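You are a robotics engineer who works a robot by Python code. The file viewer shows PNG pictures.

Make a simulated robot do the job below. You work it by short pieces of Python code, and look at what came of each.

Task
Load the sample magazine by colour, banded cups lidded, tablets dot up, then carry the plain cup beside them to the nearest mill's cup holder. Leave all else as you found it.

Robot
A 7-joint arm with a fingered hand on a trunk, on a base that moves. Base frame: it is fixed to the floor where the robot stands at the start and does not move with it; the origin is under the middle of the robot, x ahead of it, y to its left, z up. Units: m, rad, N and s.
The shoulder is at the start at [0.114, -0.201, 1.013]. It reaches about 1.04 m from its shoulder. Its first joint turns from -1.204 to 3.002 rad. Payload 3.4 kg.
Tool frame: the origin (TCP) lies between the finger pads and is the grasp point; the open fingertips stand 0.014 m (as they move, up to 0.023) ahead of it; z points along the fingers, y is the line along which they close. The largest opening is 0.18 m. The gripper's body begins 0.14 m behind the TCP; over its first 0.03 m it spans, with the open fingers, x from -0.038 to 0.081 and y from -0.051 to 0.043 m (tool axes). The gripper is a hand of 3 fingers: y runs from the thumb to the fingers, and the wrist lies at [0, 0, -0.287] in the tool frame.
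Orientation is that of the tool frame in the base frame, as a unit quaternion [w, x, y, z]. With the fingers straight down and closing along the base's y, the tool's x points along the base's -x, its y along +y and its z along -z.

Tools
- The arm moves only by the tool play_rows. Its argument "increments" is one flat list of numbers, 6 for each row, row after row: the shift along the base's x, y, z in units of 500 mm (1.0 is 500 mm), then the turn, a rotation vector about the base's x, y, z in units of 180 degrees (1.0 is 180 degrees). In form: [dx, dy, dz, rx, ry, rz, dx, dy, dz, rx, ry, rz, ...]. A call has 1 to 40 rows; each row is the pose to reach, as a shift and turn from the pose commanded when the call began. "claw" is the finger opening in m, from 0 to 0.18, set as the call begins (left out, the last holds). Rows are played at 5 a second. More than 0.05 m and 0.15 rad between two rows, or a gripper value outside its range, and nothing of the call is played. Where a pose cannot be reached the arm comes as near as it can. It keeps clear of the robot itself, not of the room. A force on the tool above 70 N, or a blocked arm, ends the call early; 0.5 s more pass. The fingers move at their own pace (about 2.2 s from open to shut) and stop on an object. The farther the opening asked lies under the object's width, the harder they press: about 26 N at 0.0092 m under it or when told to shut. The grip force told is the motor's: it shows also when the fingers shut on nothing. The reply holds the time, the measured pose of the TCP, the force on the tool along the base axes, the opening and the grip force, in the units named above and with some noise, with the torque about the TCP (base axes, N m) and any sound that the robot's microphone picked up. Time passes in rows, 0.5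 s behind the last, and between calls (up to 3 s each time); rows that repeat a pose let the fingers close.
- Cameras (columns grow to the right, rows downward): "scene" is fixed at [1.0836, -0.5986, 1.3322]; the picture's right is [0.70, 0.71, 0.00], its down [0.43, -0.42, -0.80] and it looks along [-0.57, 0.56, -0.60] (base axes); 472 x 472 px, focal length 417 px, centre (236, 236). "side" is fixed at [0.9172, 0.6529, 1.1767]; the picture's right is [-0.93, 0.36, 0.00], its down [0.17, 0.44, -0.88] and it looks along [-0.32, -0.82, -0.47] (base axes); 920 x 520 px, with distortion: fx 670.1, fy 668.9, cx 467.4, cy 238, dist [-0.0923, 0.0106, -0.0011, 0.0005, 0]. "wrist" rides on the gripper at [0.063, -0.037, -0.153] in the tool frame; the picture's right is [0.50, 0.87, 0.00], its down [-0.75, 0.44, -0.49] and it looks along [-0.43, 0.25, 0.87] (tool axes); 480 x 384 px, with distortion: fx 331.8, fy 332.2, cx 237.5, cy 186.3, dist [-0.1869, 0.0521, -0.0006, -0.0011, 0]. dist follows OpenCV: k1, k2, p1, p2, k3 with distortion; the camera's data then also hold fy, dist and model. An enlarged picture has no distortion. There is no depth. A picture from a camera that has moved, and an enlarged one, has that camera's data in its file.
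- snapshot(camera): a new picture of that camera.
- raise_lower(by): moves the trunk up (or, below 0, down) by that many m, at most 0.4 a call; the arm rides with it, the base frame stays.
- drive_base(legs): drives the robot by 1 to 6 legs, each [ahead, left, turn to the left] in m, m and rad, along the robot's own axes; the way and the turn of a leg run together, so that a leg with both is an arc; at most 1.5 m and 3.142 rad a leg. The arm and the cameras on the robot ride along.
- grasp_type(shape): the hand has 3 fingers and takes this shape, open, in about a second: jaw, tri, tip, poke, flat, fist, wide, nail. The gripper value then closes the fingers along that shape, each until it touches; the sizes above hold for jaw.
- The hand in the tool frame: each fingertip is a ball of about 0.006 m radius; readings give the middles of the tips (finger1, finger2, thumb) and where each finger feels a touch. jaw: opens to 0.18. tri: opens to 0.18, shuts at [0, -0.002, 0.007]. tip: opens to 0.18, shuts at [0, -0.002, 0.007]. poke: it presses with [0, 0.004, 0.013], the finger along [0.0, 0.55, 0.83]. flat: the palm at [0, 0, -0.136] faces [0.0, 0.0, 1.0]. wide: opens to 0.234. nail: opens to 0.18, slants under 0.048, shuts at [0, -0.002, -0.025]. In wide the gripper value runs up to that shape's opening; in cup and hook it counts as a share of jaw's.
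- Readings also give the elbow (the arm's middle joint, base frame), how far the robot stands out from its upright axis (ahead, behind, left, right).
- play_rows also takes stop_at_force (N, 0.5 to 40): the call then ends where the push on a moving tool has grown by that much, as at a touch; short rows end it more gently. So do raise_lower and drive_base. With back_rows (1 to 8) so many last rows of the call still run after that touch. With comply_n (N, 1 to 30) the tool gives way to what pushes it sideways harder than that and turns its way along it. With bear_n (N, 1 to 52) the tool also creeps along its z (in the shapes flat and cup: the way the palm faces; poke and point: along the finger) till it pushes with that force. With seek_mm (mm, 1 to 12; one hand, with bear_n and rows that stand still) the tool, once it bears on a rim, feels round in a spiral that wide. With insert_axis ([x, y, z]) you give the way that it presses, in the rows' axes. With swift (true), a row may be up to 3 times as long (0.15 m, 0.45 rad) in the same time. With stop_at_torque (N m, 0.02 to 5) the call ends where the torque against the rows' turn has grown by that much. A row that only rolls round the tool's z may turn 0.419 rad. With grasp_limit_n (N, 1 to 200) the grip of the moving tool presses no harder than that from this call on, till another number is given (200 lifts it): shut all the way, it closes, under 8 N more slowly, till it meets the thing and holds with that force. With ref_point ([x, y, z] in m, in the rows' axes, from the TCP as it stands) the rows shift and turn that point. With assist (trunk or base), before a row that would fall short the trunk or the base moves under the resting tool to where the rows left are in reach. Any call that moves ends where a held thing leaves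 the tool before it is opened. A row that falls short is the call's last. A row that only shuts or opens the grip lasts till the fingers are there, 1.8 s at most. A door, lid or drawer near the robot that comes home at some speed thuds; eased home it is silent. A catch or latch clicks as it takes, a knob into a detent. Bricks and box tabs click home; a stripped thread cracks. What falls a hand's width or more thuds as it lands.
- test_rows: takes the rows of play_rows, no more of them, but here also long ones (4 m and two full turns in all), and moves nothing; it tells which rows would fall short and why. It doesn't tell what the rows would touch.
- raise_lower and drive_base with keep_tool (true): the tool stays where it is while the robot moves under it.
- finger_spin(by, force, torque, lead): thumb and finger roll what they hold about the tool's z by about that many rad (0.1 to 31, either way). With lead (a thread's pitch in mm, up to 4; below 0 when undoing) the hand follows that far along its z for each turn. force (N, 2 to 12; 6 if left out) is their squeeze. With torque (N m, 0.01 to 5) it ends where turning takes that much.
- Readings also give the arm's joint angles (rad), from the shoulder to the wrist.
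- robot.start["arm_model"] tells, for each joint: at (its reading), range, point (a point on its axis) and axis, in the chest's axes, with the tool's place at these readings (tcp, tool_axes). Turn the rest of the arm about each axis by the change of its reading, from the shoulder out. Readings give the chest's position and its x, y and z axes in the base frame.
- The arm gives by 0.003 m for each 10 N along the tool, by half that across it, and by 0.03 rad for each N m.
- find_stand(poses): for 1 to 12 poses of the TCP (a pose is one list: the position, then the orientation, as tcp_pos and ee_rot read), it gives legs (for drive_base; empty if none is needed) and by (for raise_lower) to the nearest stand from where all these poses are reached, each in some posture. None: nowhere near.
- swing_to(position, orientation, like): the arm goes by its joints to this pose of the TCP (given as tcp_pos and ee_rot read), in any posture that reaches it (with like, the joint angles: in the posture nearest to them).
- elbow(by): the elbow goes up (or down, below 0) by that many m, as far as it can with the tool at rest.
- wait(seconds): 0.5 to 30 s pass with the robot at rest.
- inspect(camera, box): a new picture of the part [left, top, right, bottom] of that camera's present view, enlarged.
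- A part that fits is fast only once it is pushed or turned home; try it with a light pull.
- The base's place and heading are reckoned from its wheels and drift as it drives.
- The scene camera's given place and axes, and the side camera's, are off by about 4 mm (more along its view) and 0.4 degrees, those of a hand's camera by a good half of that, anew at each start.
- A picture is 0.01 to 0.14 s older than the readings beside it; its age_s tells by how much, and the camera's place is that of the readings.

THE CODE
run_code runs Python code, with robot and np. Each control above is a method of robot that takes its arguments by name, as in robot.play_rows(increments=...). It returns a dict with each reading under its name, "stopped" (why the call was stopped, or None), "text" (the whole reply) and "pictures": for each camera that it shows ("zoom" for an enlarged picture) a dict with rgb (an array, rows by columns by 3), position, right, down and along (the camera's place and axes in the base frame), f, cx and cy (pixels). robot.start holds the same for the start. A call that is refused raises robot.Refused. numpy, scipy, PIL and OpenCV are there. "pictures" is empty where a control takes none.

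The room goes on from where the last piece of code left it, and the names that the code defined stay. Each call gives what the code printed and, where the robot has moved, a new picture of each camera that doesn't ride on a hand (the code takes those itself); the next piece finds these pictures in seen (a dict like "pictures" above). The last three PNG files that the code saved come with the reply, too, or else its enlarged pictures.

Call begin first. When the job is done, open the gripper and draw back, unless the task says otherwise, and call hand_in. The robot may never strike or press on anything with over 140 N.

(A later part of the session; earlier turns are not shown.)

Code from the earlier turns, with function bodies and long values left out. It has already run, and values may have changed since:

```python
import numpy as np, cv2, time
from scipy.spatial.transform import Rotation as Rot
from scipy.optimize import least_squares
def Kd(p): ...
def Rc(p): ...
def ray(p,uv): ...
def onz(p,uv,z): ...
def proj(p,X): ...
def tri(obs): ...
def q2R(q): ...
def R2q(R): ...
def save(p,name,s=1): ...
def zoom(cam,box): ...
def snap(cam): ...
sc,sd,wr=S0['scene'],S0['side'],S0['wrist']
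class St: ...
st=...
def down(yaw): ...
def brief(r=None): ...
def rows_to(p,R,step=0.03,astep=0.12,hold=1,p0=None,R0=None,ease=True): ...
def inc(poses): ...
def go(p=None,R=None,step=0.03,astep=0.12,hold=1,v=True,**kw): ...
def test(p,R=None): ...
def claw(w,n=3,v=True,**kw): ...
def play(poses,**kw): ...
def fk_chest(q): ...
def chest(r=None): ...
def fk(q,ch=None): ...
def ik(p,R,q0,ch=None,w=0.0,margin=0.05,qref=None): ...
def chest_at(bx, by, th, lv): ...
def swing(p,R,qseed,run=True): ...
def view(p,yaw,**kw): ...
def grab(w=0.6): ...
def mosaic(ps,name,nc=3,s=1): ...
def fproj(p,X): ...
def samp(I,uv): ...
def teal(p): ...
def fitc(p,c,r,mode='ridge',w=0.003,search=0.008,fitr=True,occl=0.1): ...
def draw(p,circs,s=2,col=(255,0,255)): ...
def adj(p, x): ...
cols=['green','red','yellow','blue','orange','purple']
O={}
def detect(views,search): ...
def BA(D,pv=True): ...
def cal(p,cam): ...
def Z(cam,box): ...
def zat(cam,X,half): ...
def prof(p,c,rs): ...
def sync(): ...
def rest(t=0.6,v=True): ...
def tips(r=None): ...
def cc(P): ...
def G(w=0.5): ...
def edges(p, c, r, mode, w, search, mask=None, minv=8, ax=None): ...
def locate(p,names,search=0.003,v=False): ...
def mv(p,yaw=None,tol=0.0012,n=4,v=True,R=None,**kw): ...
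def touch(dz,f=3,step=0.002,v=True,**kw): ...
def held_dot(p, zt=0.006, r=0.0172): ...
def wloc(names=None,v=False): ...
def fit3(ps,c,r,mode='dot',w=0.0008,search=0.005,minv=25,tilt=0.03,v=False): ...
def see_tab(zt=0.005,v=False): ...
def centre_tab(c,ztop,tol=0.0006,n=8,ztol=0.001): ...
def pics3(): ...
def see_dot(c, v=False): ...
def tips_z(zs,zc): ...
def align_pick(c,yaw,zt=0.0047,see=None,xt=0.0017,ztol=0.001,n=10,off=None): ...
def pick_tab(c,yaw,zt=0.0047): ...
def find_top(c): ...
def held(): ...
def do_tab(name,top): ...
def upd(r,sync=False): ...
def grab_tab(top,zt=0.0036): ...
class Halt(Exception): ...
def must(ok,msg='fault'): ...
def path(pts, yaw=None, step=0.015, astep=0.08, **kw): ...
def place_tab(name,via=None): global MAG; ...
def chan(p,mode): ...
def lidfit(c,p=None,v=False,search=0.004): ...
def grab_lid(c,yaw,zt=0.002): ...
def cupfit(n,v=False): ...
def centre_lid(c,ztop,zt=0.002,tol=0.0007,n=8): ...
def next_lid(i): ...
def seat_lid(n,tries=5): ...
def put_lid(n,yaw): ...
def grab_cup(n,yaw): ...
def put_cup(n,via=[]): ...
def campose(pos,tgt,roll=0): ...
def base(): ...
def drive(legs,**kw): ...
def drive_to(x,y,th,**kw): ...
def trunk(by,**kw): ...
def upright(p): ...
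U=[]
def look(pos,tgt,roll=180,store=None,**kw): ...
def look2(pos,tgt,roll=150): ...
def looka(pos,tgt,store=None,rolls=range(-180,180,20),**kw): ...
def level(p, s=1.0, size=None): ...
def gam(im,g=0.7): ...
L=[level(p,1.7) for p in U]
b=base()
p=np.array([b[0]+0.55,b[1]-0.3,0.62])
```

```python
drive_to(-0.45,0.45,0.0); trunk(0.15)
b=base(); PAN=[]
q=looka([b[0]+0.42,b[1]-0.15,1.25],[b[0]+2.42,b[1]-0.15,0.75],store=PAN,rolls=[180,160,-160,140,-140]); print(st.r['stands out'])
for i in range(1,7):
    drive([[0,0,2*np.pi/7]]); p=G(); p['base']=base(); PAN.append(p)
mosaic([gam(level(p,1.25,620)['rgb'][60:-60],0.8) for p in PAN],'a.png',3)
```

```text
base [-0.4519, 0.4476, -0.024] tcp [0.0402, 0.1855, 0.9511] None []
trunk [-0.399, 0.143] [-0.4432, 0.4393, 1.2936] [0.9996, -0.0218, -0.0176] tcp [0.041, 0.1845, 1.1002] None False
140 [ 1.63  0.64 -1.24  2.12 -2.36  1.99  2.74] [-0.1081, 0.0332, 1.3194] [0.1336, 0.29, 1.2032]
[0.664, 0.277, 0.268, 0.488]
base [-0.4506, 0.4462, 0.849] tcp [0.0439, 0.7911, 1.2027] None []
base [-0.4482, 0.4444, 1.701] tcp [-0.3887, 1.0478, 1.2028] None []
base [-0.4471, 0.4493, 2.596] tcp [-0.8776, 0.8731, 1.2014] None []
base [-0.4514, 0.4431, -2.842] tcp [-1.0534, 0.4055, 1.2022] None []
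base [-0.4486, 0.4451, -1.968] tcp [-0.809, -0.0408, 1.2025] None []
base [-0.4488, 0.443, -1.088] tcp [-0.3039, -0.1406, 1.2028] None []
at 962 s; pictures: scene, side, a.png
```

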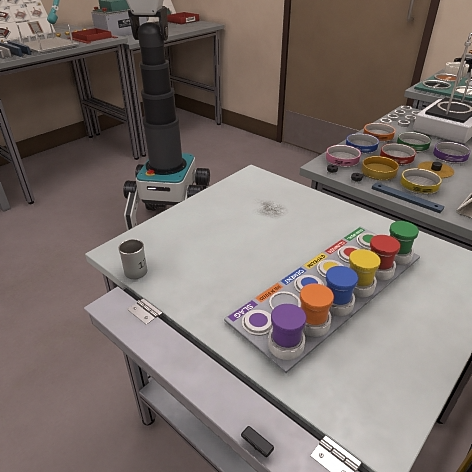

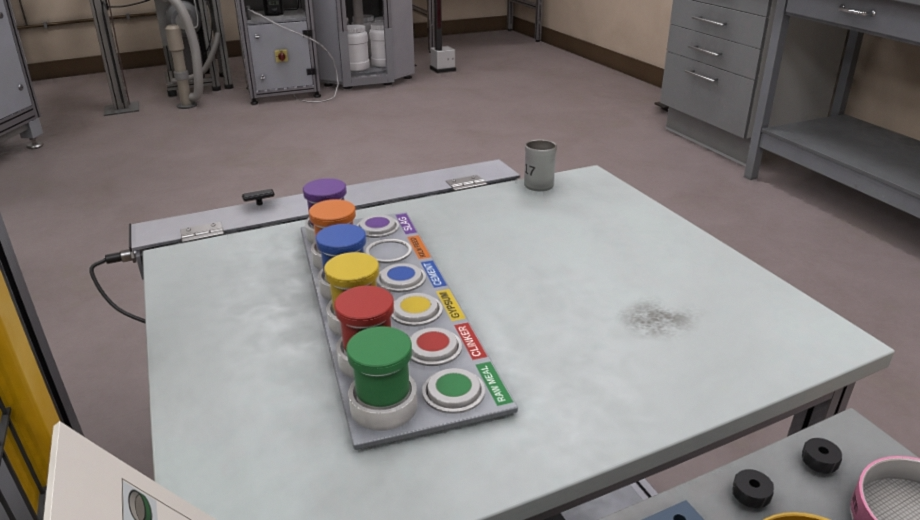

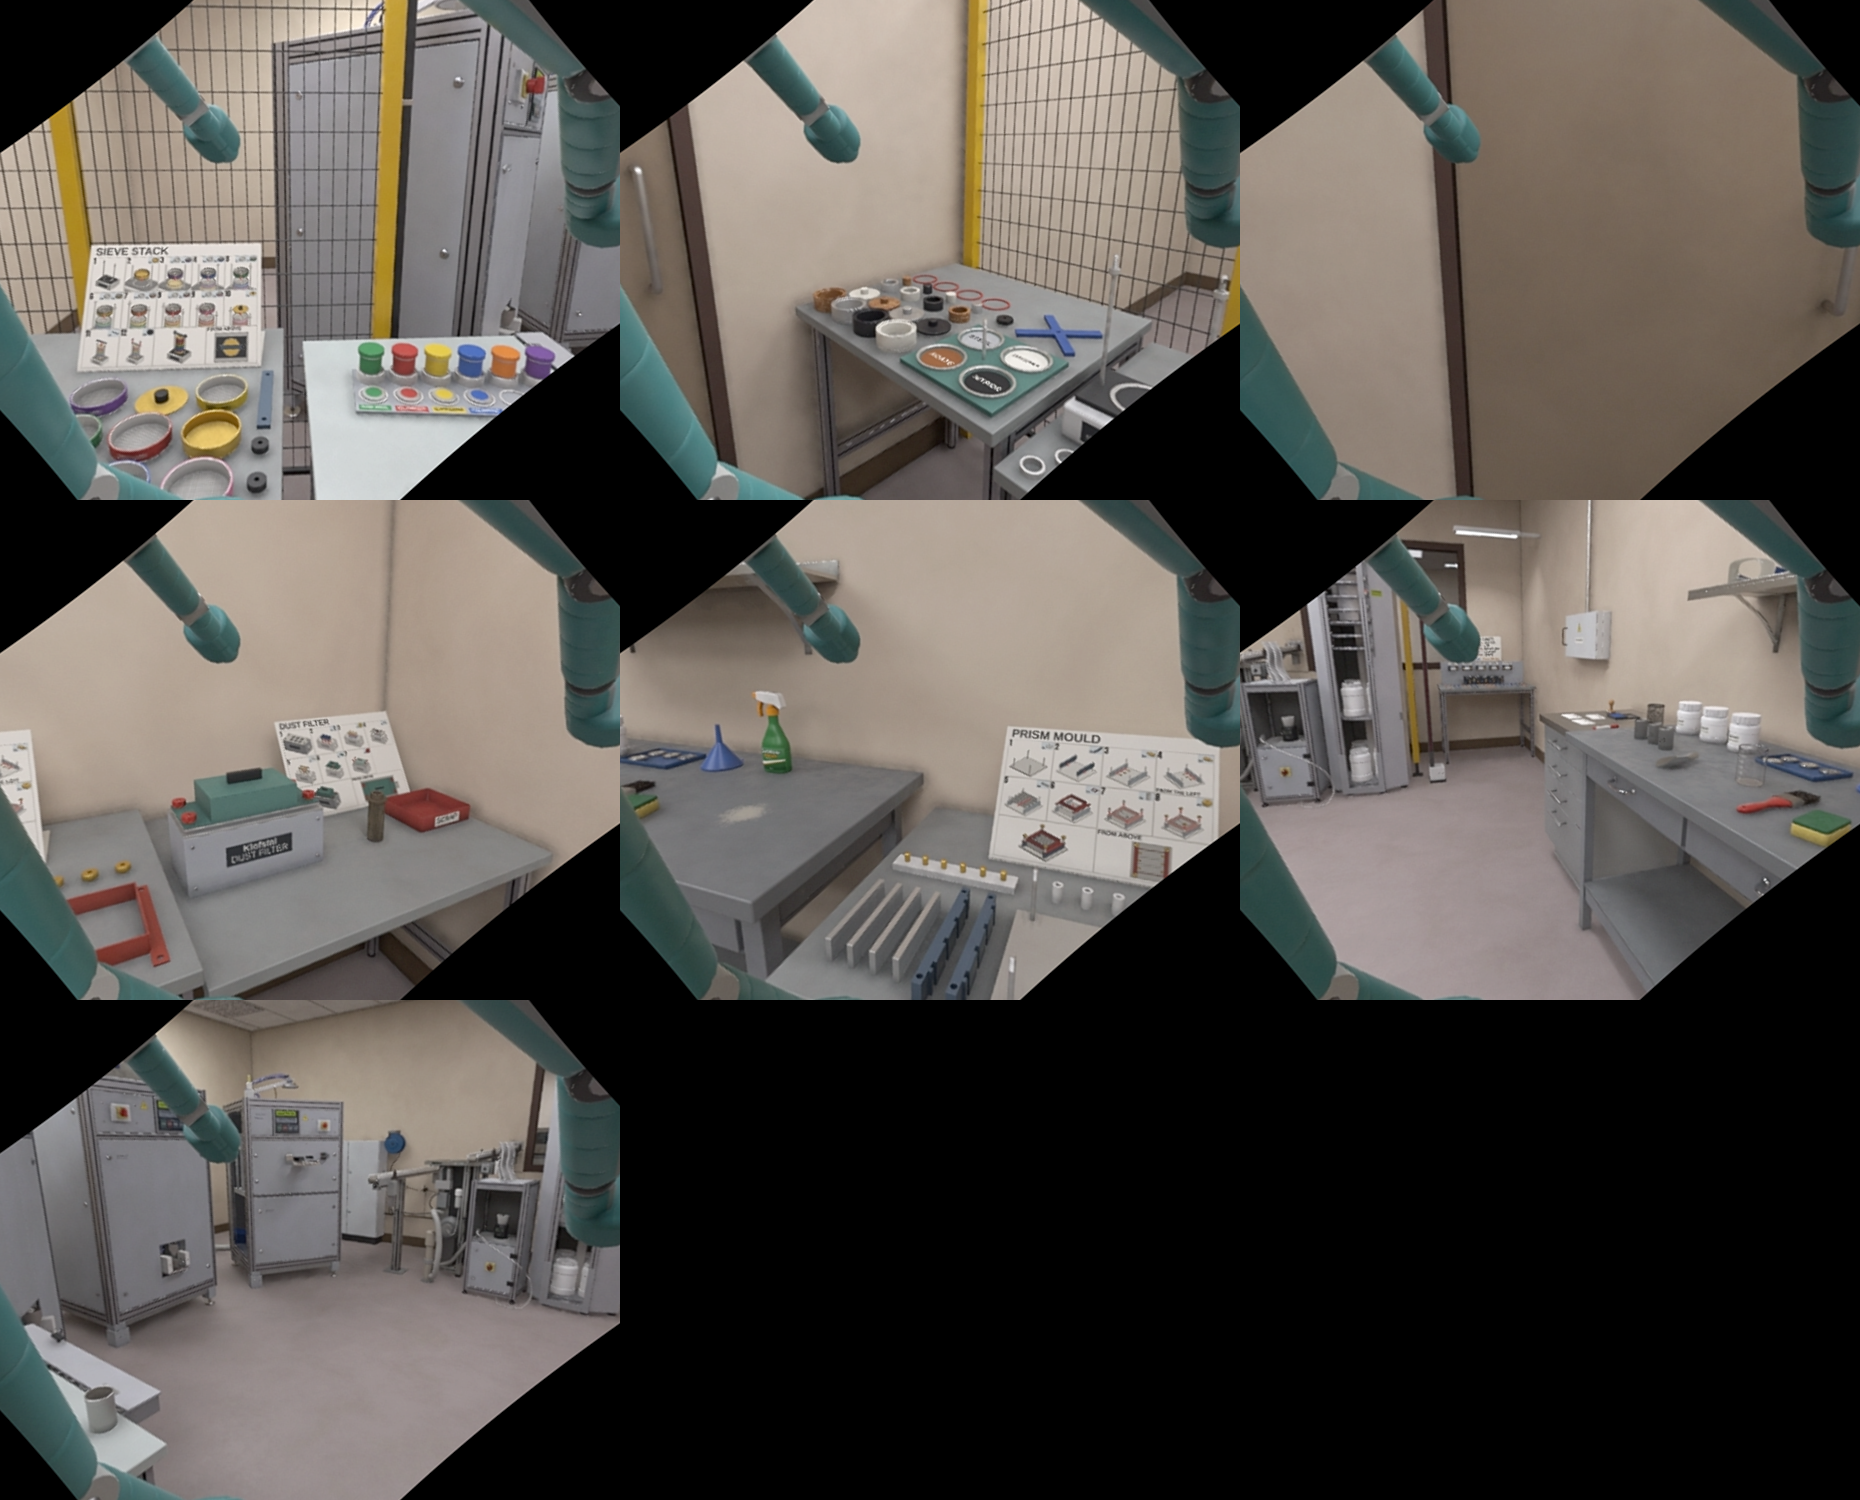

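```python
lib14 = r'''
TA=np.radians(2.9); TO=np.array([0.2586,0.279,0]); TRm=Rot.from_euler('z',TA).as_matrix()
def T2W(x): return np.array(x,float)@TRm.T+TO
def W2T(x): return (np.array(x,float)-TO)@TRm
def shiftcam(p,d,about):
    # d: dx,dy,dth about a base point
    Rz=Rot.from_euler('z',d[2]).as_matrix(); a=np.r_[about[:2],0]; q=dict(p)
    q['position']=Rz@(np.array(p['position'])-a)+a+[d[0],d[1],0]
    for k in ('right','down','along'): q[k]=Rz@np.array(p[k])
    return q
def line3(im,p,A,B,col):
    X=np.linspace(A,B,30); Y=(X-p['position'])@Rc(p); ok=(Y[:,2]>0.05)&(np.hypot(Y[:,0],Y[:,1])<1.3*Y[:,2])
    if ok.sum()<2: return
    cv2.polylines(im,[np.round(fproj(p,X[ok])*4).astype(np.int32)],False,col,1,cv2.LINE_AA,2)
def wire(p,boxes,tf=T2W,im=None):
    im=gam(p['rgb']).copy() if im is None else im
    for k,b in boxes.items():
        c=[[b[i],b[2+j],b[4+l]] for i in (0,1) for j in (0,1) for l in (0,1)]; c=tf(c)
        for a in range(8):
            for d in (1,2,4):
                if not a&d: line3(im,p,c[a],c[a|d],(0,255,0) if k[0]=='m' else (255,0,255))
    return im
'''
open('lib14.py','w').write(lib14); exec(lib14)
# landmarks: feet centres (z about 0.006), tablet, brush points
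obs={'sFR':{0:(416,727),1:(1302-897,683),2:(405,630),3:(1317-897,691),4:(474,613)},
 'mFL':{2:(465,754),4:(678,665)},'mRL':{0:(470,536),3:(1367-897,523),4:(382,462)},
 'tab':{0:(450,599),3:(1350-897,573),4:(410,511),5:(1291-897,668)},
 'bnear':{0:(662,570),1:(1525-897,545),2:(667,435),3:(1639-897,437)},
 'bfar':{1:(1513-897,463),2:(638,391),4:(543,332),5:(1413-897,501)}}
grp=[0,0,0,1,2,2]; names=list(obs)
def fBA(x):
    out=[]
    for a,n in enumerate(names):
        X=x[9+3*a:12+3*a]
        for i,uv in obs[n].items(): out+=list(fproj(shiftcam(L[i],x[3*grp[i]:3*grp[i]+3],U[i]['base']),X)-uv)
        if n in('sFR','mFL','mRL'): out.append((X[2]-0.006)/0.003)
        if n=='tab': out+=list((X-[0.7346,0.3358,0.0085])/0.002)
    return np.r_[out,x[:9]/np.tile([0.012,0.012,0.012],3)]
x0=np.r_[np.zeros(9),0.463,0.377,0,0.3,0.245,0,1,0.28,0,0.735,0.336,0.008,0.42,0.13,0.28,0.7,0.15,0.28]
s=least_squares(fBA,x0); x=s.x; print(np.abs(s.fun).max(),x[:9].reshape(3,3))
for a,n in enumerate(names): print(n,x[9+3*a:12+3*a],W2T(x[9+3*a:12+3*a]))
LC=[shiftcam(L[i],x[3*grp[i]:3*grp[i]+3],U[i]['base']) for i in range(6)]
BOX={'m_top':[0,0.77,-0.606,0,0.695,0.721],'m_legFL':[0.0185,0.0585,-0.055,-0.015,0,0.695],'m_legRL':[0.717,0.757,-0.055,-0.015,0,0.695],
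'm_shelf':[0.0185,0.757,-0.59,-0.015,0.17,0.22],'m_apron':[0.0185,0.757,-0.59,-0.015,0.655,0.695],
's_top':[0.149,0.84,0.056,0.85,0.712,0.738],'s_legFR':[0.189,0.229,0.068,0.108,0,0.712],'s_legRR':[0.762,0.802,0.068,0.108,0,0.712],'s_shelf':[0.21,0.80,0.08,0.83,0.29,0.30],'s_apron':[0.189,0.80,0.068,0.83,0.672,0.712]}
mosaic([wire(LC[i],BOX) for i in (0,2)],'a.png',2); mosaic([wire(LC[i],BOX) for i in (4,5)],'b.png',2)
```

```text
2.6466930550025154 [[-0.0031  0.0055 -0.0003]
 [-0.0046  0.0036  0.0054]
 [-0.0093  0.0051  0.0049]]
sFR [0.46   0.3777 0.0031] [0.2061 0.0884 0.0031]
mFL [0.2985 0.2428 0.0007] [ 0.038  -0.0382  0.0007]
mRL [0.9743 0.2924 0.0082] [ 0.7155 -0.0228  0.0082]
tab [0.7351 0.3354 0.0096] [0.4787 0.0322 0.0096]
bnear [0.4155 0.1014 0.2677] [ 0.1477 -0.1853  0.2677]
bfar [0.6862 0.1369 0.2775] [ 0.4199 -0.1636  0.2775]
at 962 s; pictures: a.png, b.png
```

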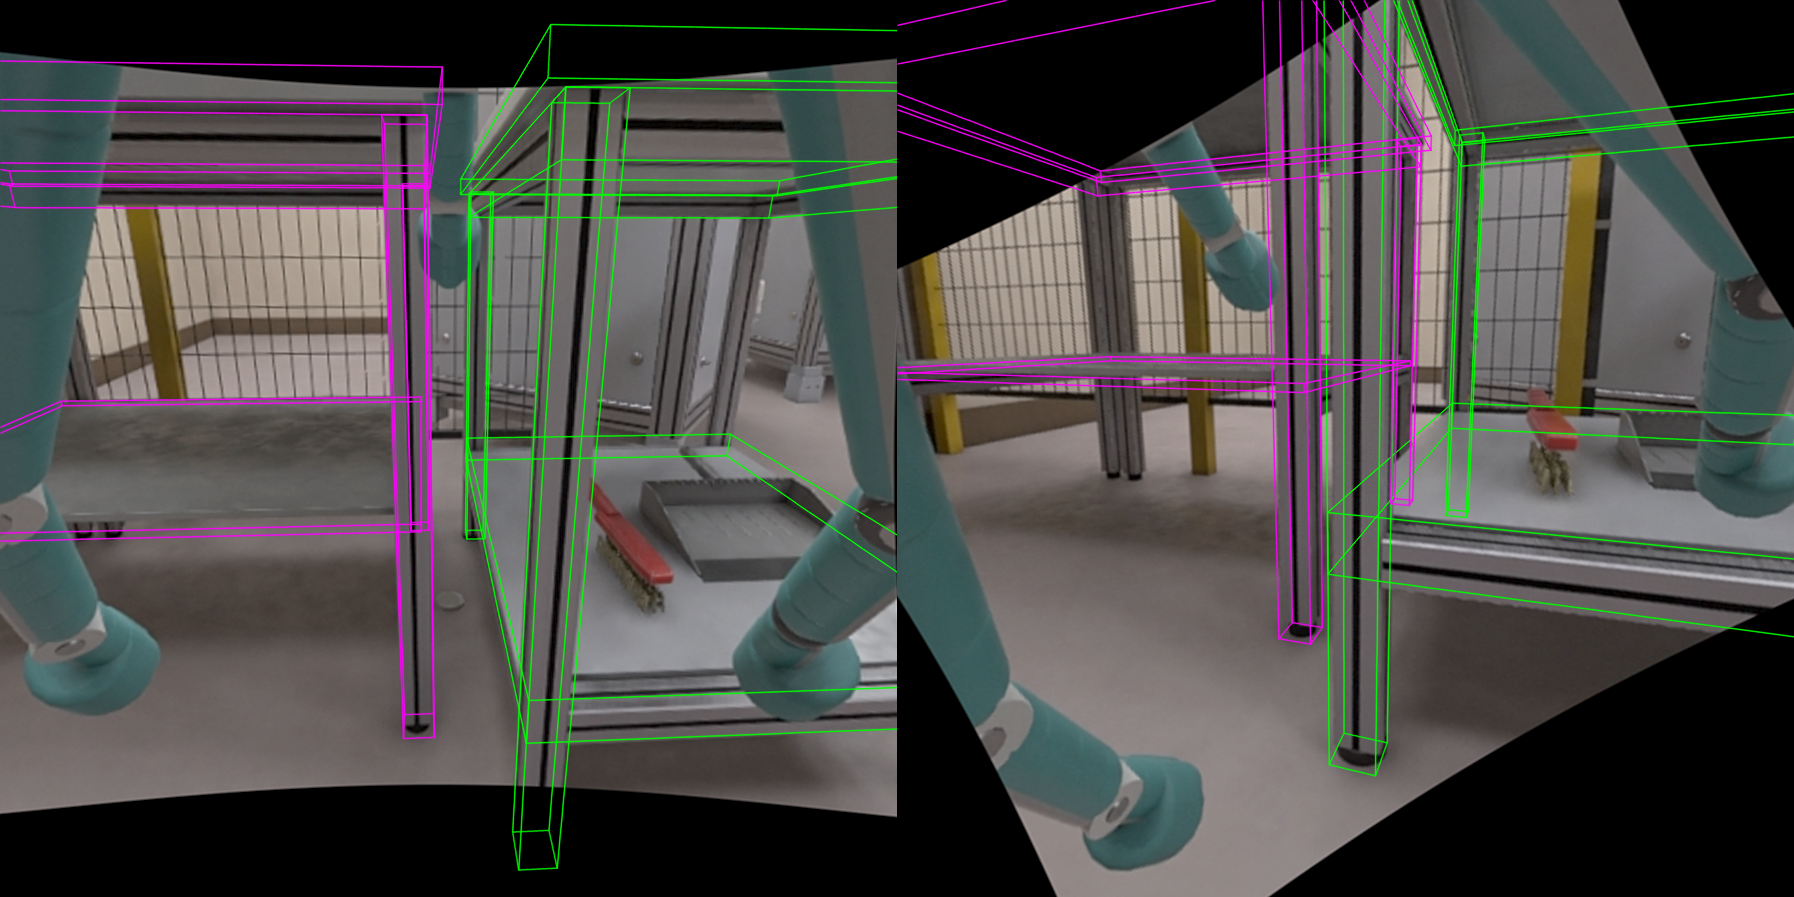

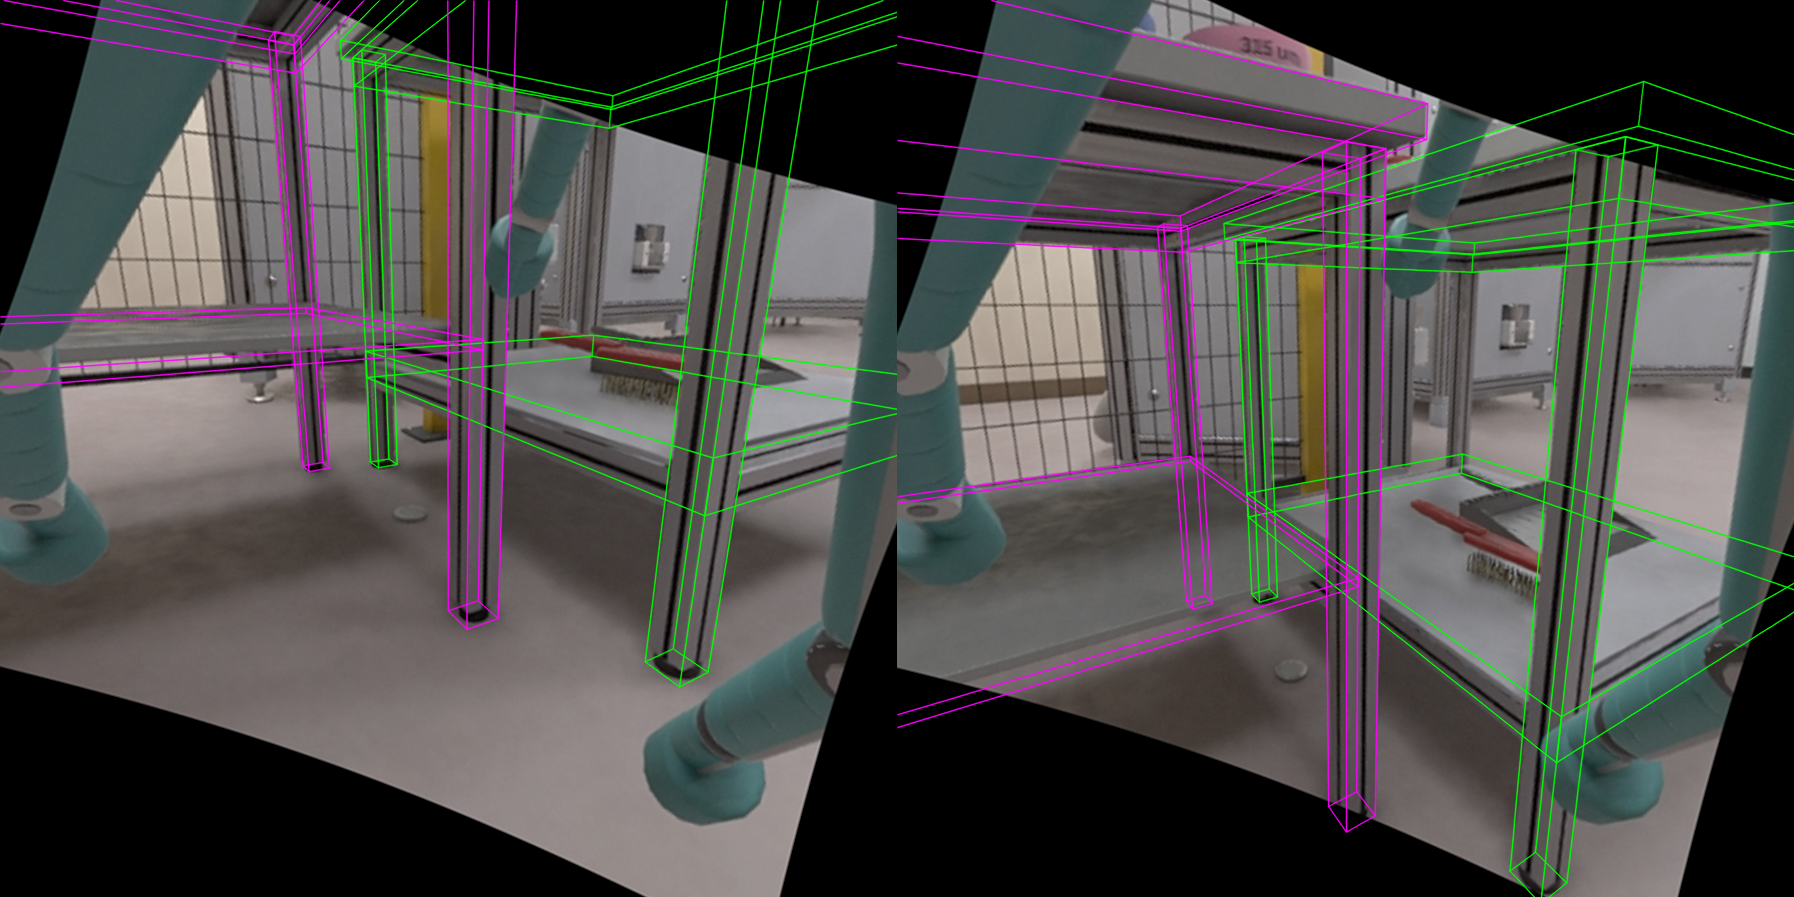

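```python
lib15 = r'''
ODO=np.zeros(3)   # world = Rz(ODO[2]) @ odom + ODO[:2]
def O2W(x): return np.array(x,float)@Rot.from_euler('z',ODO[2]).as_matrix().T+[ODO[0],ODO[1],0]
def W2O(x): return (np.array(x,float)-[ODO[0],ODO[1],0])@Rot.from_euler('z',ODO[2]).as_matrix()
def RW2O(R): return Rot.from_euler('z',-ODO[2])*R
def RO2W(R): return Rot.from_euler('z',ODO[2])*R
def camW(p,od=None):
    od=ODO if od is None else od; q=shiftcam(p,od,[0,0])
    if 'tp' in p: q['tp']=Rot.from_euler('z',od[2]).apply(p['tp'])+[od[0],od[1],0]; q['tR']=Rot.from_euler('z',od[2])*p['tR']
    return q
def baseW(): b=base(); return np.r_[O2W([b[0],b[1],0])[:2],b[2]+ODO[2]]
def reg(obs,v=True,sig=(0.05,0.05,0.05)):
    # obs: (picture in odom, pixel, world point)
    global ODO
    b=base(); bw=baseW()
    def od(x):
        th=x[2]-b[2]; return np.r_[x[:2]-Rot.from_euler('z',th).apply([b[0],b[1],0])[:2],th]
    f=lambda x: np.r_[np.concatenate([fproj(camW(p,od(x)),np.array(X,float))-uv for p,uv,X in obs]),(x-bw)/np.array(sig)]
    s=least_squares(f,bw,loss='soft_l1'); ODO=od(s.x)
    if v: print('base in world',s.x,'change',s.x-bw,'res',np.round(s.fun[:-3],1))
def drive_toW(x,y,th,**kw):
    o=W2O([x,y,0]); return drive_to(o[0],o[1],th-ODO[2],**kw)
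HUE=dict(green=68,red=0,yellow=25,blue=111,orange=12,purple=137)
def blob(p,X,name,rad):
    u=fproj(p,np.array(X)); h=cv2.cvtColor(p['rgb'],cv2.COLOR_RGB2HSV).astype(int)
    m=((np.abs((h[...,0]-HUE[name]+90)%180-90)<7)&(h[...,1]>80)&(h[...,2]>60)).astype(np.uint8)
    n,lab,stt,cen=cv2.connectedComponentsWithStats(m)
    c=[(np.linalg.norm(cen[i]+0.5-u),i) for i in range(1,n) if stt[i,4]>12]
    if not c or min(c)[0]>rad: return None
    return cen[min(c)[1]]+0.5
'''
open('lib15.py','w').write(lib15); exec(lib15)
drive_to(-0.449,0.443,0.0); drive_to(-0.40,0.22,0.0)
b=base()
q=looka([b[0]+0.45,b[1]-0.15,1.25],[0.75,0.0,0.6],store=PAN)
im=cv2.resize(q['rgb'],None,fx=2,fy=2,interpolation=cv2.INTER_CUBIC)
for n in cols:
    u=fproj(q,O['ring_'+n]['c']+[0,0,0.0057])*2; cv2.circle(im,(int(u[0]),int(u[1])),2,(0,0,0),-1)
save(wire(dict(q,rgb=im,f=q['f']*2,fy=q['fy']*2,cx=q['cx']*2,cy=q['cy']*2),BOX,im=im),'a.png')
```

```text
base [-0.4488, 0.4477, -0.042] tcp [0.1299, 0.2781, 1.2015] None []
base [-0.4032, 0.2164, 0.004] tcp [0.1867, 0.0696, 1.2006] None []
140 [ 1.58  0.62 -1.32  1.81 -2.05  1.99  2.65] [-0.0467, -0.1809, 1.3232] [0.1643, 0.0542, 1.128]
at 971 s; pictures: scene, side, a.png
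```

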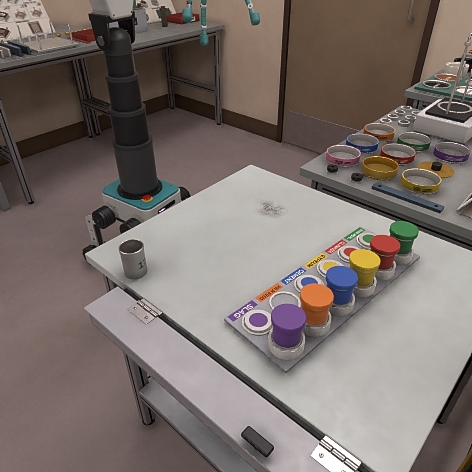

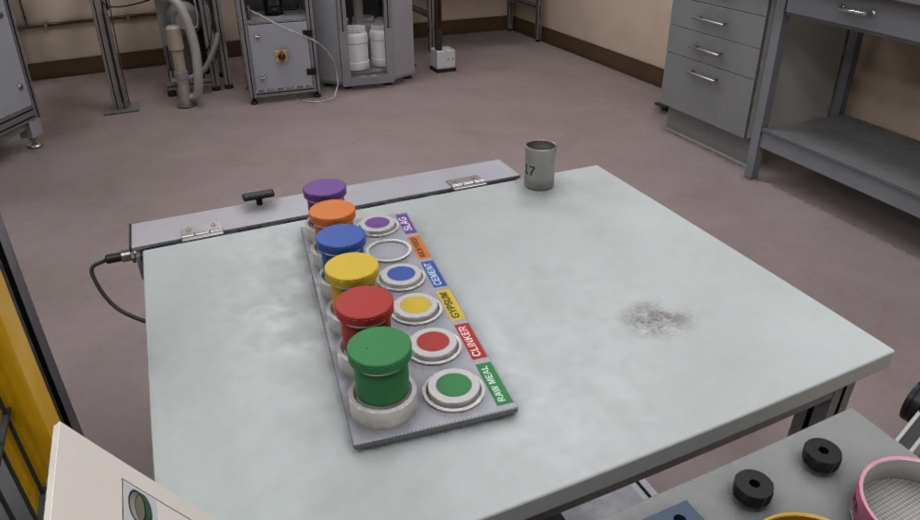

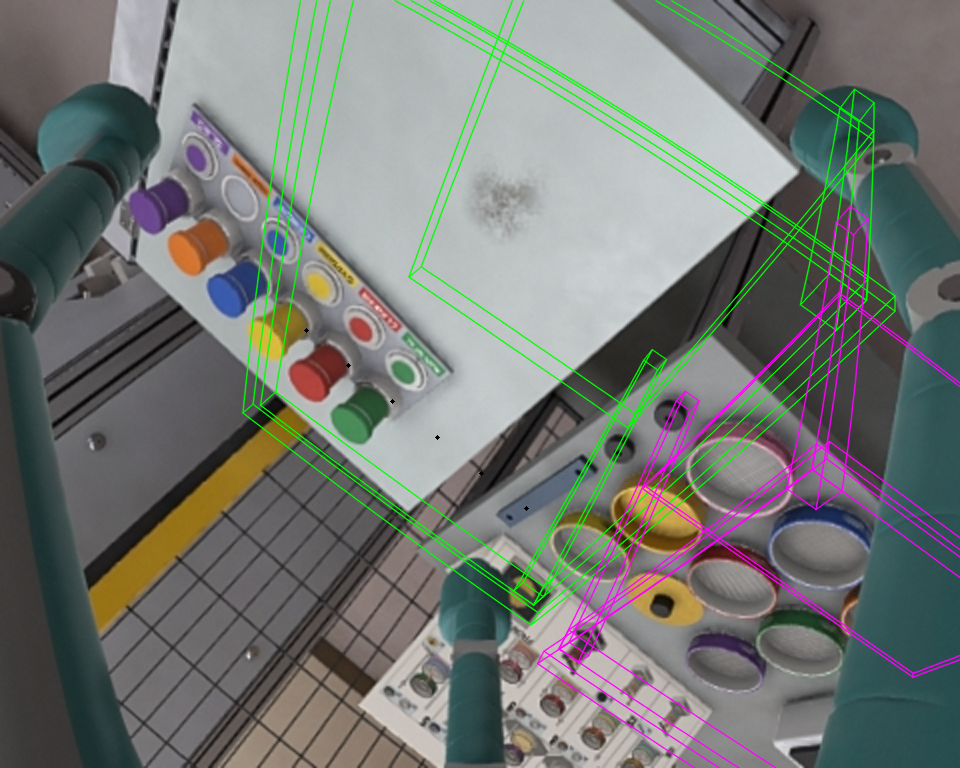

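```python
DOT={n:O['ring_'+n]['c']+[0,0,0.0057] for n in cols}
pts=[((196,158),DOT['purple']),((279,243),DOT['blue']),((319,286),DOT['yellow']),((361,329),DOT['red']),((404,372),DOT['green']),((798,170),[0.2586,0.279,0.721]),((714,335),[0.4042,0.3426,0.738])]
reg([(q,np.array(u)/2,X) for u,X in pts],sig=(0.3,0.3,0.3)); print(ODO)
def show(p,name='a.png',s=2,boxes=None,pts=[]):
    p=camW(p); im=cv2.resize(gam(p['rgb'],0.85),None,fx=s,fy=s,interpolation=cv2.INTER_CUBIC)
    P=dict(p,rgb=im,f=p['f']*s,fy=p.get('fy',p['f'])*s,cx=p['cx']*s,cy=p['cy']*s)
    wire(P,BOX if boxes is None else boxes,im=im)
    for X in pts:
        u=fproj(P,np.array(X,float)); cv2.circle(im,(int(u[0]),int(u[1])),3,(0,255,255),1)
    if name: save(im,name)
    return im
show(q,pts=DOT.values())
```

```text
base in world [-0.3643  0.2334  0.1935] change [0.0388 0.017  0.1895] res [ 0.1 -0.2 -0.9 -0.1  0.1  0.1  0.2  0.4 -0.1  0.6  0.7  0.3 -0.5 -1.1]
[0.0723 0.0968 0.1895]
at 971 s; pictures: a.png
```

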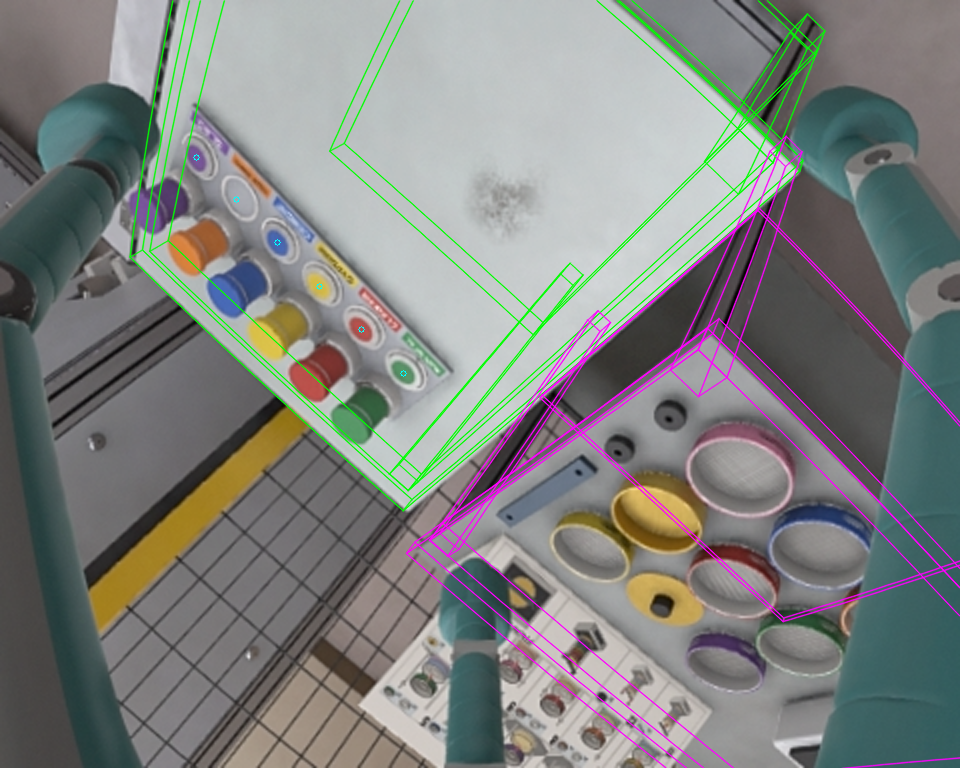

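```python
lib16 = r'''
def hp(head,pitch,roll):
    # tool z along heading and pitch (down positive); roll: the camera's side, 0 on top, +90 to the left
    h,p,r=np.radians([head,pitch,roll]); z=np.array([np.cos(h)*np.cos(p),np.sin(h)*np.cos(p),-np.sin(p)])
    left=np.array([-np.sin(h),np.cos(h),0]); up=np.cross(z,left); c=up*np.cos(r)+left*np.sin(r); d=np.cross(z,c)
    # camera lies at -30 deg in the tool's xy
    x=c*np.cos(np.radians(30))+d*np.sin(np.radians(30)); return Rot.from_matrix(np.c_[x,np.cross(z,x),z])
def chest_low(bx,by,th):
    Rz=Rot.from_euler('z',th).as_matrix(); return np.array([bx,by,0])+Rz@[0.174,-0.004,0.896],Rz@Rot.from_euler('y',np.radians(33.7)).as_matrix()
def spheres(q,ch,open_=0.07):
    p,R,pts,axs=fk(q,ch); S=[]
    def seg(a,b,r0,r1,n,name):
        for f in np.linspace(0,1,n): S.append((a+(b-a)*f,r0+(r1-r0)*f,name))
    seg(pts[1],pts[3],0.075,0.07,9,'upper'); seg(pts[3]-axs[3]*0.03,pts[3]+axs[3]*0.03,0.075,0.075,2,'elbow')
    seg(pts[3],pts[5],0.065,0.055,9,'fore'); seg(pts[5]-axs[5]*0.03,pts[5]+axs[5]*0.03,0.06,0.06,2,'wrist')
    seg(pts[5],p-R[:,2]*0.17,0.055,0.052,4,'palm'); S.append((p+R@[0.066,-0.038,-0.16],0.024,'cam'))
    for a in np.radians([30,150,270]):
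        d=R@[np.cos(a),np.sin(a),0]; ro=open_/2
        seg(p+d*0.035-R[:,2]*0.135,p+d*(ro+0.04)-R[:,2]*0.075,0.011,0.011,3,'finger'); seg(p+d*(ro+0.04)-R[:,2]*0.075,p+d*(ro+0.016),0.011,0.014,4,'finger')
    return S
def bdist(X,b):
    d=np.maximum(np.maximum(np.array(b[0::2])-X,X-np.array(b[1::2])),0); return np.linalg.norm(d,axis=-1)
def clear(q,ch,open_=0.07,n=3):
    S=spheres(q,ch,open_); X=W2T([s[0] for s in S]); r=np.array([s[1] for s in S]); out=[]
    for k,b in BOX.items():
        d=bdist(X,b)-r; i=d.argmin(); out.append((round(float(d[i]),3),k,S[i][2]))
    d=X[:,2]-r; out.append((round(float(d.min()),3),'floor',S[d.argmin()][2]))
    return sorted(out)[:n]
def chestW():
    c,C=chest(); return O2W(c),Rot.from_euler('z',ODO[2]).as_matrix()@C
'''
open('lib16.py','w').write(lib16); exec(lib16)
BOX['s_shelf']=[0.22,0.80,0.07,0.83,0.298,0.312]; BOX['s_rail']=[0.229,0.762,0.068,0.108,0.258,0.30]; BOX['m_shelf'][5]=0.217
rng=np.random.default_rng(0)
def sols(p,R,ch,n=12):
    out=[]
    for i in range(n):
        q0=np.array([rng.uniform(0,1.8),rng.uniform(0,1.0),rng.uniform(-1.2,1.2),rng.uniform(0.5,1.8),rng.uniform(-2.5,2.5),rng.uniform(-1.5,1.5),rng.uniform(-2.5,2.5)])
        q,e=ik(np.array(p),R,q0,ch,w=0.003,qref=np.array([0.8,0.4,0,1.2,0,0,0]))
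        if e<0.002 and not any(np.abs(q-o).max()<0.3 for o in out): out.append(q)
    return out
for roll in (60,-60):
    ch=chest_low(-0.38,0.25,0)
    for q in sols([0.435,0.104,0.268],hp(7.5,20,roll),ch): print('grasp',roll,q.round(2),fk(q,ch)[2][3].round(2),clear(q,ch))
    ch=chest_low(0.0,0.92,np.radians(-30))
    for q in sols(T2W([0.317,0.155,0.095]),hp(-32,40,roll),ch): print('rake',roll,q.round(2),fk(q,ch)[2][3].round(2),clear(q,ch,0.03))
```

```text
grasp 60 [ 0.8   0.48 -0.76  1.44  2.33  0.45 -0.61] [-0.09 -0.11  0.55] [(0.013, 'm_shelf', 'finger'), (0.05, 'm_legFL', 'cam'), (0.197, 's_legFR', 'finger')]
grasp 60 [ 0.79  0.44 -0.82  1.09 -1.59 -0.4  -2.92] [-0.1  -0.09  0.54] [(0.013, 'm_shelf', 'finger'), (0.05, 'm_legFL', 'cam'), (0.197, 's_legFR', 'finger')]
grasp 60 [ 0.57 -0.15 -0.01  1.37  0.41 -0.16  0.47] [-0.17  0.11  0.51] [(0.013, 'm_shelf', 'finger'), (0.05, 'm_legFL', 'cam'), (0.197, 's_legFR', 'finger')]
rake 60 [ 0.74  0.22 -0.64  1.08  2.5   0.48 -0.85] [0.1  0.55 0.52] [(0.014, 's_shelf', 'wrist'), (0.037, 's_legFR', 'finger'), (0.069, 'floor', 'finger')]
rake 60 [ 0.62 -0.08  0.02  0.79 -2.32 -0.08 -2.95] [0.12 0.65 0.51] [(0.001, 's_shelf', 'wrist'), (0.037, 's_legFR', 'finger'), (0.069, 'floor', 'finger')]
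grasp -60 [ 0.62 -0.35  0.33  1.44  0.79 -0.41  1.9 ] [-0.15  0.17  0.52] [(0.013, 'm_shelf', 'finger'), (0.063, 'm_legFL', 'finger'), (0.197, 's_legFR', 'finger')]
grasp -60 [ 0.59 -0.17  0.1   1.11 -1.08  0.18 -2.3 ] [-0.16  0.11  0.51] [(0.013, 'm_shelf', 'finger'), (0.063, 'm_legFL', 'finger'), (0.197, 's_legFR', 'finger')]
grasp -60 [ 0.83  0.47 -0.92  1.09 -1.51 -0.45 -0.83] [-0.09 -0.1   0.55] [(0.013, 'm_shelf', 'finger'), (0.063, 'm_legFL', 'finger'), (0.197, 's_legFR', 'finger')]
grasp -60 [ 0.68  0.36 -0.46  1.42  2.49  0.27  1.1 ] [-0.13 -0.07  0.53] [(0.013, 'm_shelf', 'finger'), (0.063, 'm_legFL', 'finger'), (0.197, 's_legFR', 'finger')]
rake -60 [ 0.64  0.07 -0.25  1.07  2.58  0.3   0.8 ] [0.1  0.61 0.51] [(0.019, 's_shelf', 'palm'), (0.025, 's_legFR', 'cam'), (0.042, 's_rail', 'cam')]
rake -60 [ 0.8   0.23 -0.99  0.75 -1.16 -0.49 -1.05] [0.12 0.55 0.52] [(0.001, 's_shelf', 'wrist'), (0.025, 's_legFR', 'cam'), (0.041, 's_rail', 'cam')]
at 971 s; pictures: none, as the robot has not moved
```

```python
def mvW(p,R,**kw): return mv(W2O(p),R=RW2O(R),**kw)
def testW(p,R): return test(W2O(p),RW2O(R)).split('\n')[0]
def tcpW(): return O2W(st.r['tcp_pos'])
def state(o=0.07):
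    q=np.array(st.r['joint angles']); print('tcpW',tcpW().round(4),'q',q.round(2),'clear',clear(q,chestW(),o))
drive_toW(-0.58,0.25,0.0); print(baseW())
mvW([-0.05,0.0,0.95],down(60),n=1,v=False); state()
trunk(-0.3); state()
mvW([0.0,0.02,0.55],hp(5,45,60),n=1,v=False); state()
trunk(-0.15,keep_tool=True); state()
print(testW([0.15,0.07,0.36],hp(7.5,22,60)))
```

```text
base [-0.6032, 0.2787, -0.192] tcp [-0.0838, 0.0001, 1.1275] None []
[-0.5726  0.2569 -0.0025]
tcpW [-0.0506  0.0021  0.9503] q [ 1.37  0.94 -1.47  1.63 -1.7   1.5   1.2 ] clear [(0.351, 'm_top', 'finger'), (0.382, 'm_apron', 'finger'), (0.439, 'm_legFL', 'finger')]
trunk [-0.121, 0.421] [-0.5082, 0.2499, 1.0165] [0.9279, -0.1818, -0.3255] tcp [-0.1373, -0.068, 0.6527] None False
tcpW [-0.0497  0.0041  0.6527] q [ 1.31  1.05 -1.02  1.95 -1.83  1.7   1.32] clear [(0.251, 'm_top', 'finger'), (0.271, 'm_apron', 'finger'), (0.352, 'm_legFL', 'finger')]
tcpW [-0.0003  0.0192  0.5482] q [ 0.53  1.13 -0.7   2.26 -2.86  1.02 -1.07] clear [(0.246, 'm_top', 'finger'), (0.25, 'm_apron', 'finger'), (0.302, 'm_legFL', 'finger')]
trunk [-0.044, 0.498] [-0.4655, 0.2417, 0.939] [0.8661, -0.1687, -0.4705] tcp [-0.086, -0.0624, 0.5487] None True
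tcpW [-0.0004  0.0193  0.5487] q [ 0.65  1.26 -0.56  2.49 -2.73  1.15 -1.02] clear [(0.246, 'm_top', 'finger'), (0.25, 'm_apron', 'finger'), (0.302, 'm_legFL', 'finger')]
every row is in reach
at 992 s; pictures: scene, side
```

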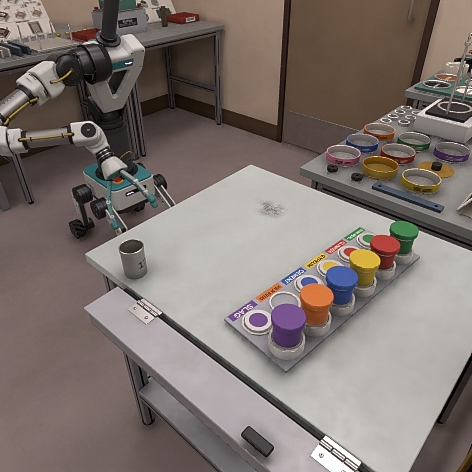

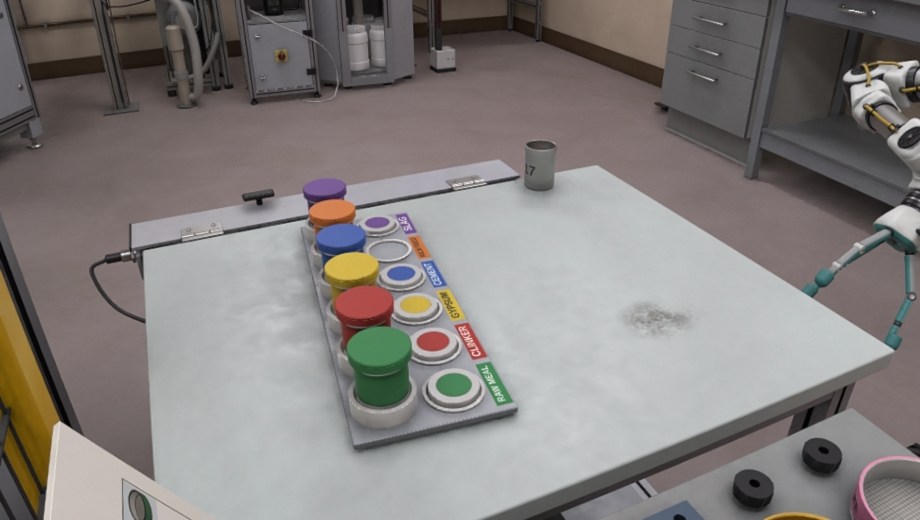

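```python
mvW([0.15,0.07,0.36],hp(7.5,22,60),n=1,v=False,claw=0.10); state()
trunk(-0.1,keep_tool=True); state()
BV=[G()]; BN=np.array([0.4155,0.1014,0.2677]); BF=np.array([0.6862,0.1369,0.2775])
show(BV[0],pts=[BN,BF,T2W([0.038,-0.038,0])])
```

```text
tcpW [0.1491 0.0689 0.3589] q [ 0.3   0.26 -0.08  1.57 -2.6   0.18 -2.41] clear [(0.17, 'm_legFL', 'finger'), (0.176, 'm_shelf', 'finger'), (0.252, 'm_apron', 'finger')]
trunk [0.0, 0.542] [-0.4409, 0.2393, 0.895] [0.8164, -0.1594, -0.5551] tcp [0.0704, -0.0428, 0.3592] None True
tcpW [0.1495 0.068  0.3592] q [ 0.31  0.22  0.    1.76 -2.62  0.3  -2.43] clear [(0.17, 'm_legFL', 'finger'), (0.176, 'm_shelf', 'finger'), (0.252, 'm_apron', 'finger')]
at 998 s; pictures: scene, side, a.png
```

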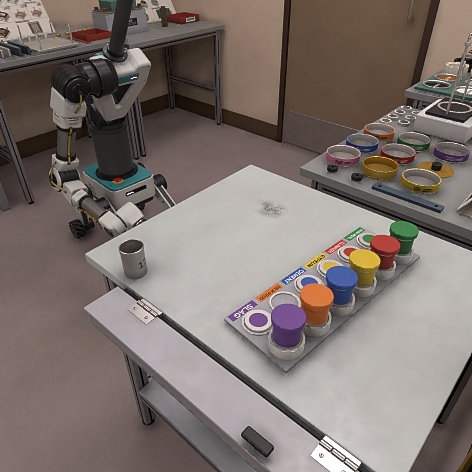

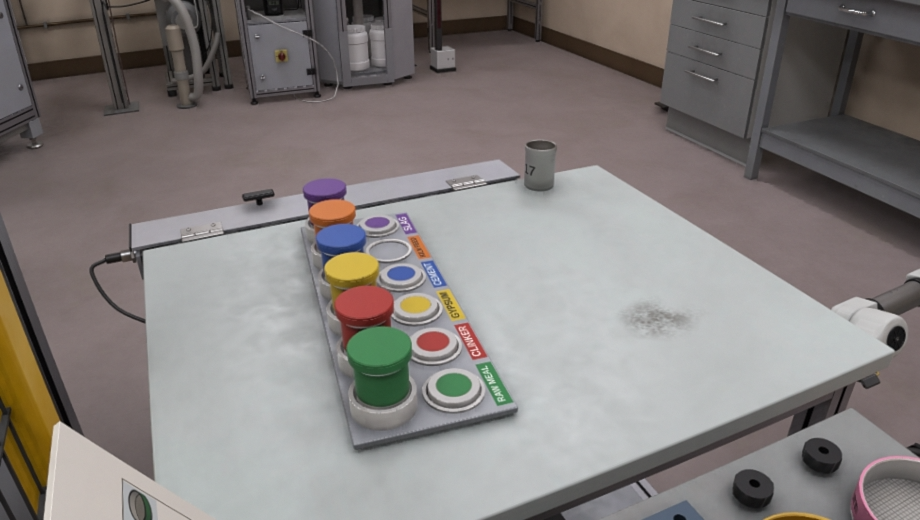

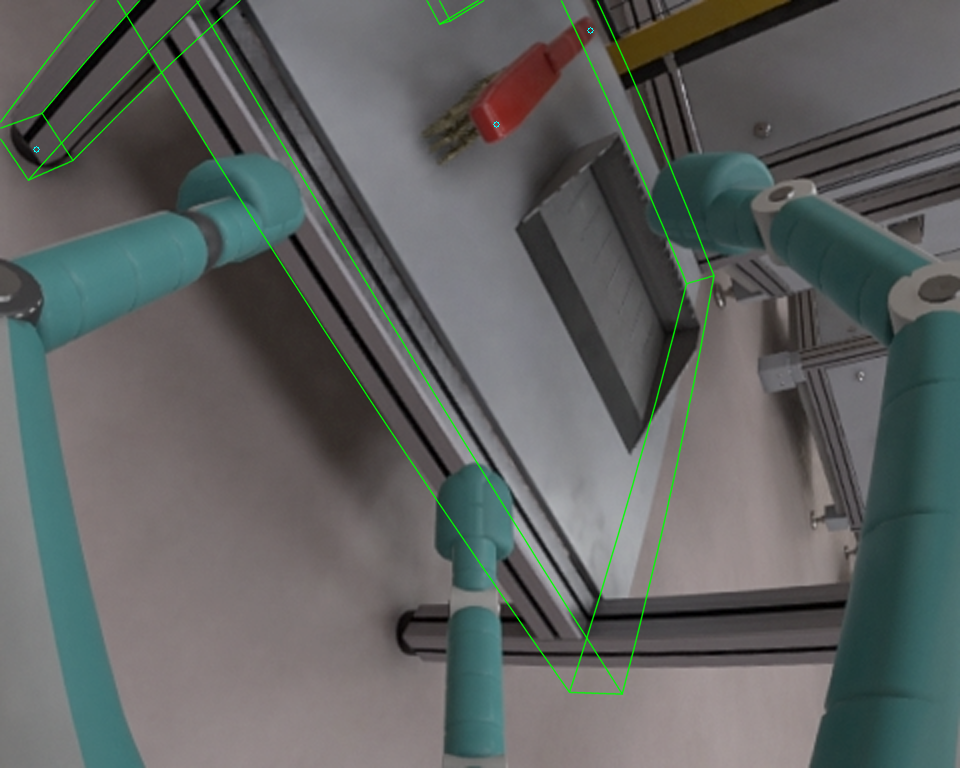

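```python
drive([[0.16,0,0]],stop_at_force=8); state(0.1)
BV=[G()]
print(testW([0.435,0.104,0.268],hp(7.5,22,60)))
mvW([0.37,0.08,0.33],hp(7.5,25,60),n=1,v=False,stop_at_force=8); state(0.1); BV.append(G())
mvW([0.36,0.02,0.36],hp(20,25,60),n=1,v=False,stop_at_force=8); state(0.1); BV.append(G())
ZB=[]
mosaic([show(p,None,boxes={},pts=[BN,BF]) for p in BV],'a.png',2)
```

```text
base [-0.4504, 0.244, -0.189] tcp [0.2303, -0.0745, 0.3581] None []
tcpW [0.3125 0.067  0.3581] q [ 0.31  0.22  0.    1.76 -2.62  0.3  -2.43] clear [(0.084, 'm_legFL', 'finger'), (0.101, 'm_shelf', 'finger'), (0.17, 'm_apron', 'finger')]
every row is in reach
tcpW [0.3667 0.0828 0.3302] q [ 0.47  0.18 -0.02  1.59 -2.67  0.35 -2.42] clear [(0.063, 'm_legFL', 'finger'), (0.075, 'm_shelf', 'finger'), (0.195, 'm_apron', 'finger')]
tcpW [0.3597 0.0222 0.362 ] q [ 0.61  0.76 -0.45  1.54 -2.12  0.13 -2.4 ] clear [(0.105, 'm_shelf', 'finger'), (0.137, 'm_legFL', 'finger'), (0.165, 'm_apron', 'finger')]
at 1010 s; pictures: scene, side, a.png
```

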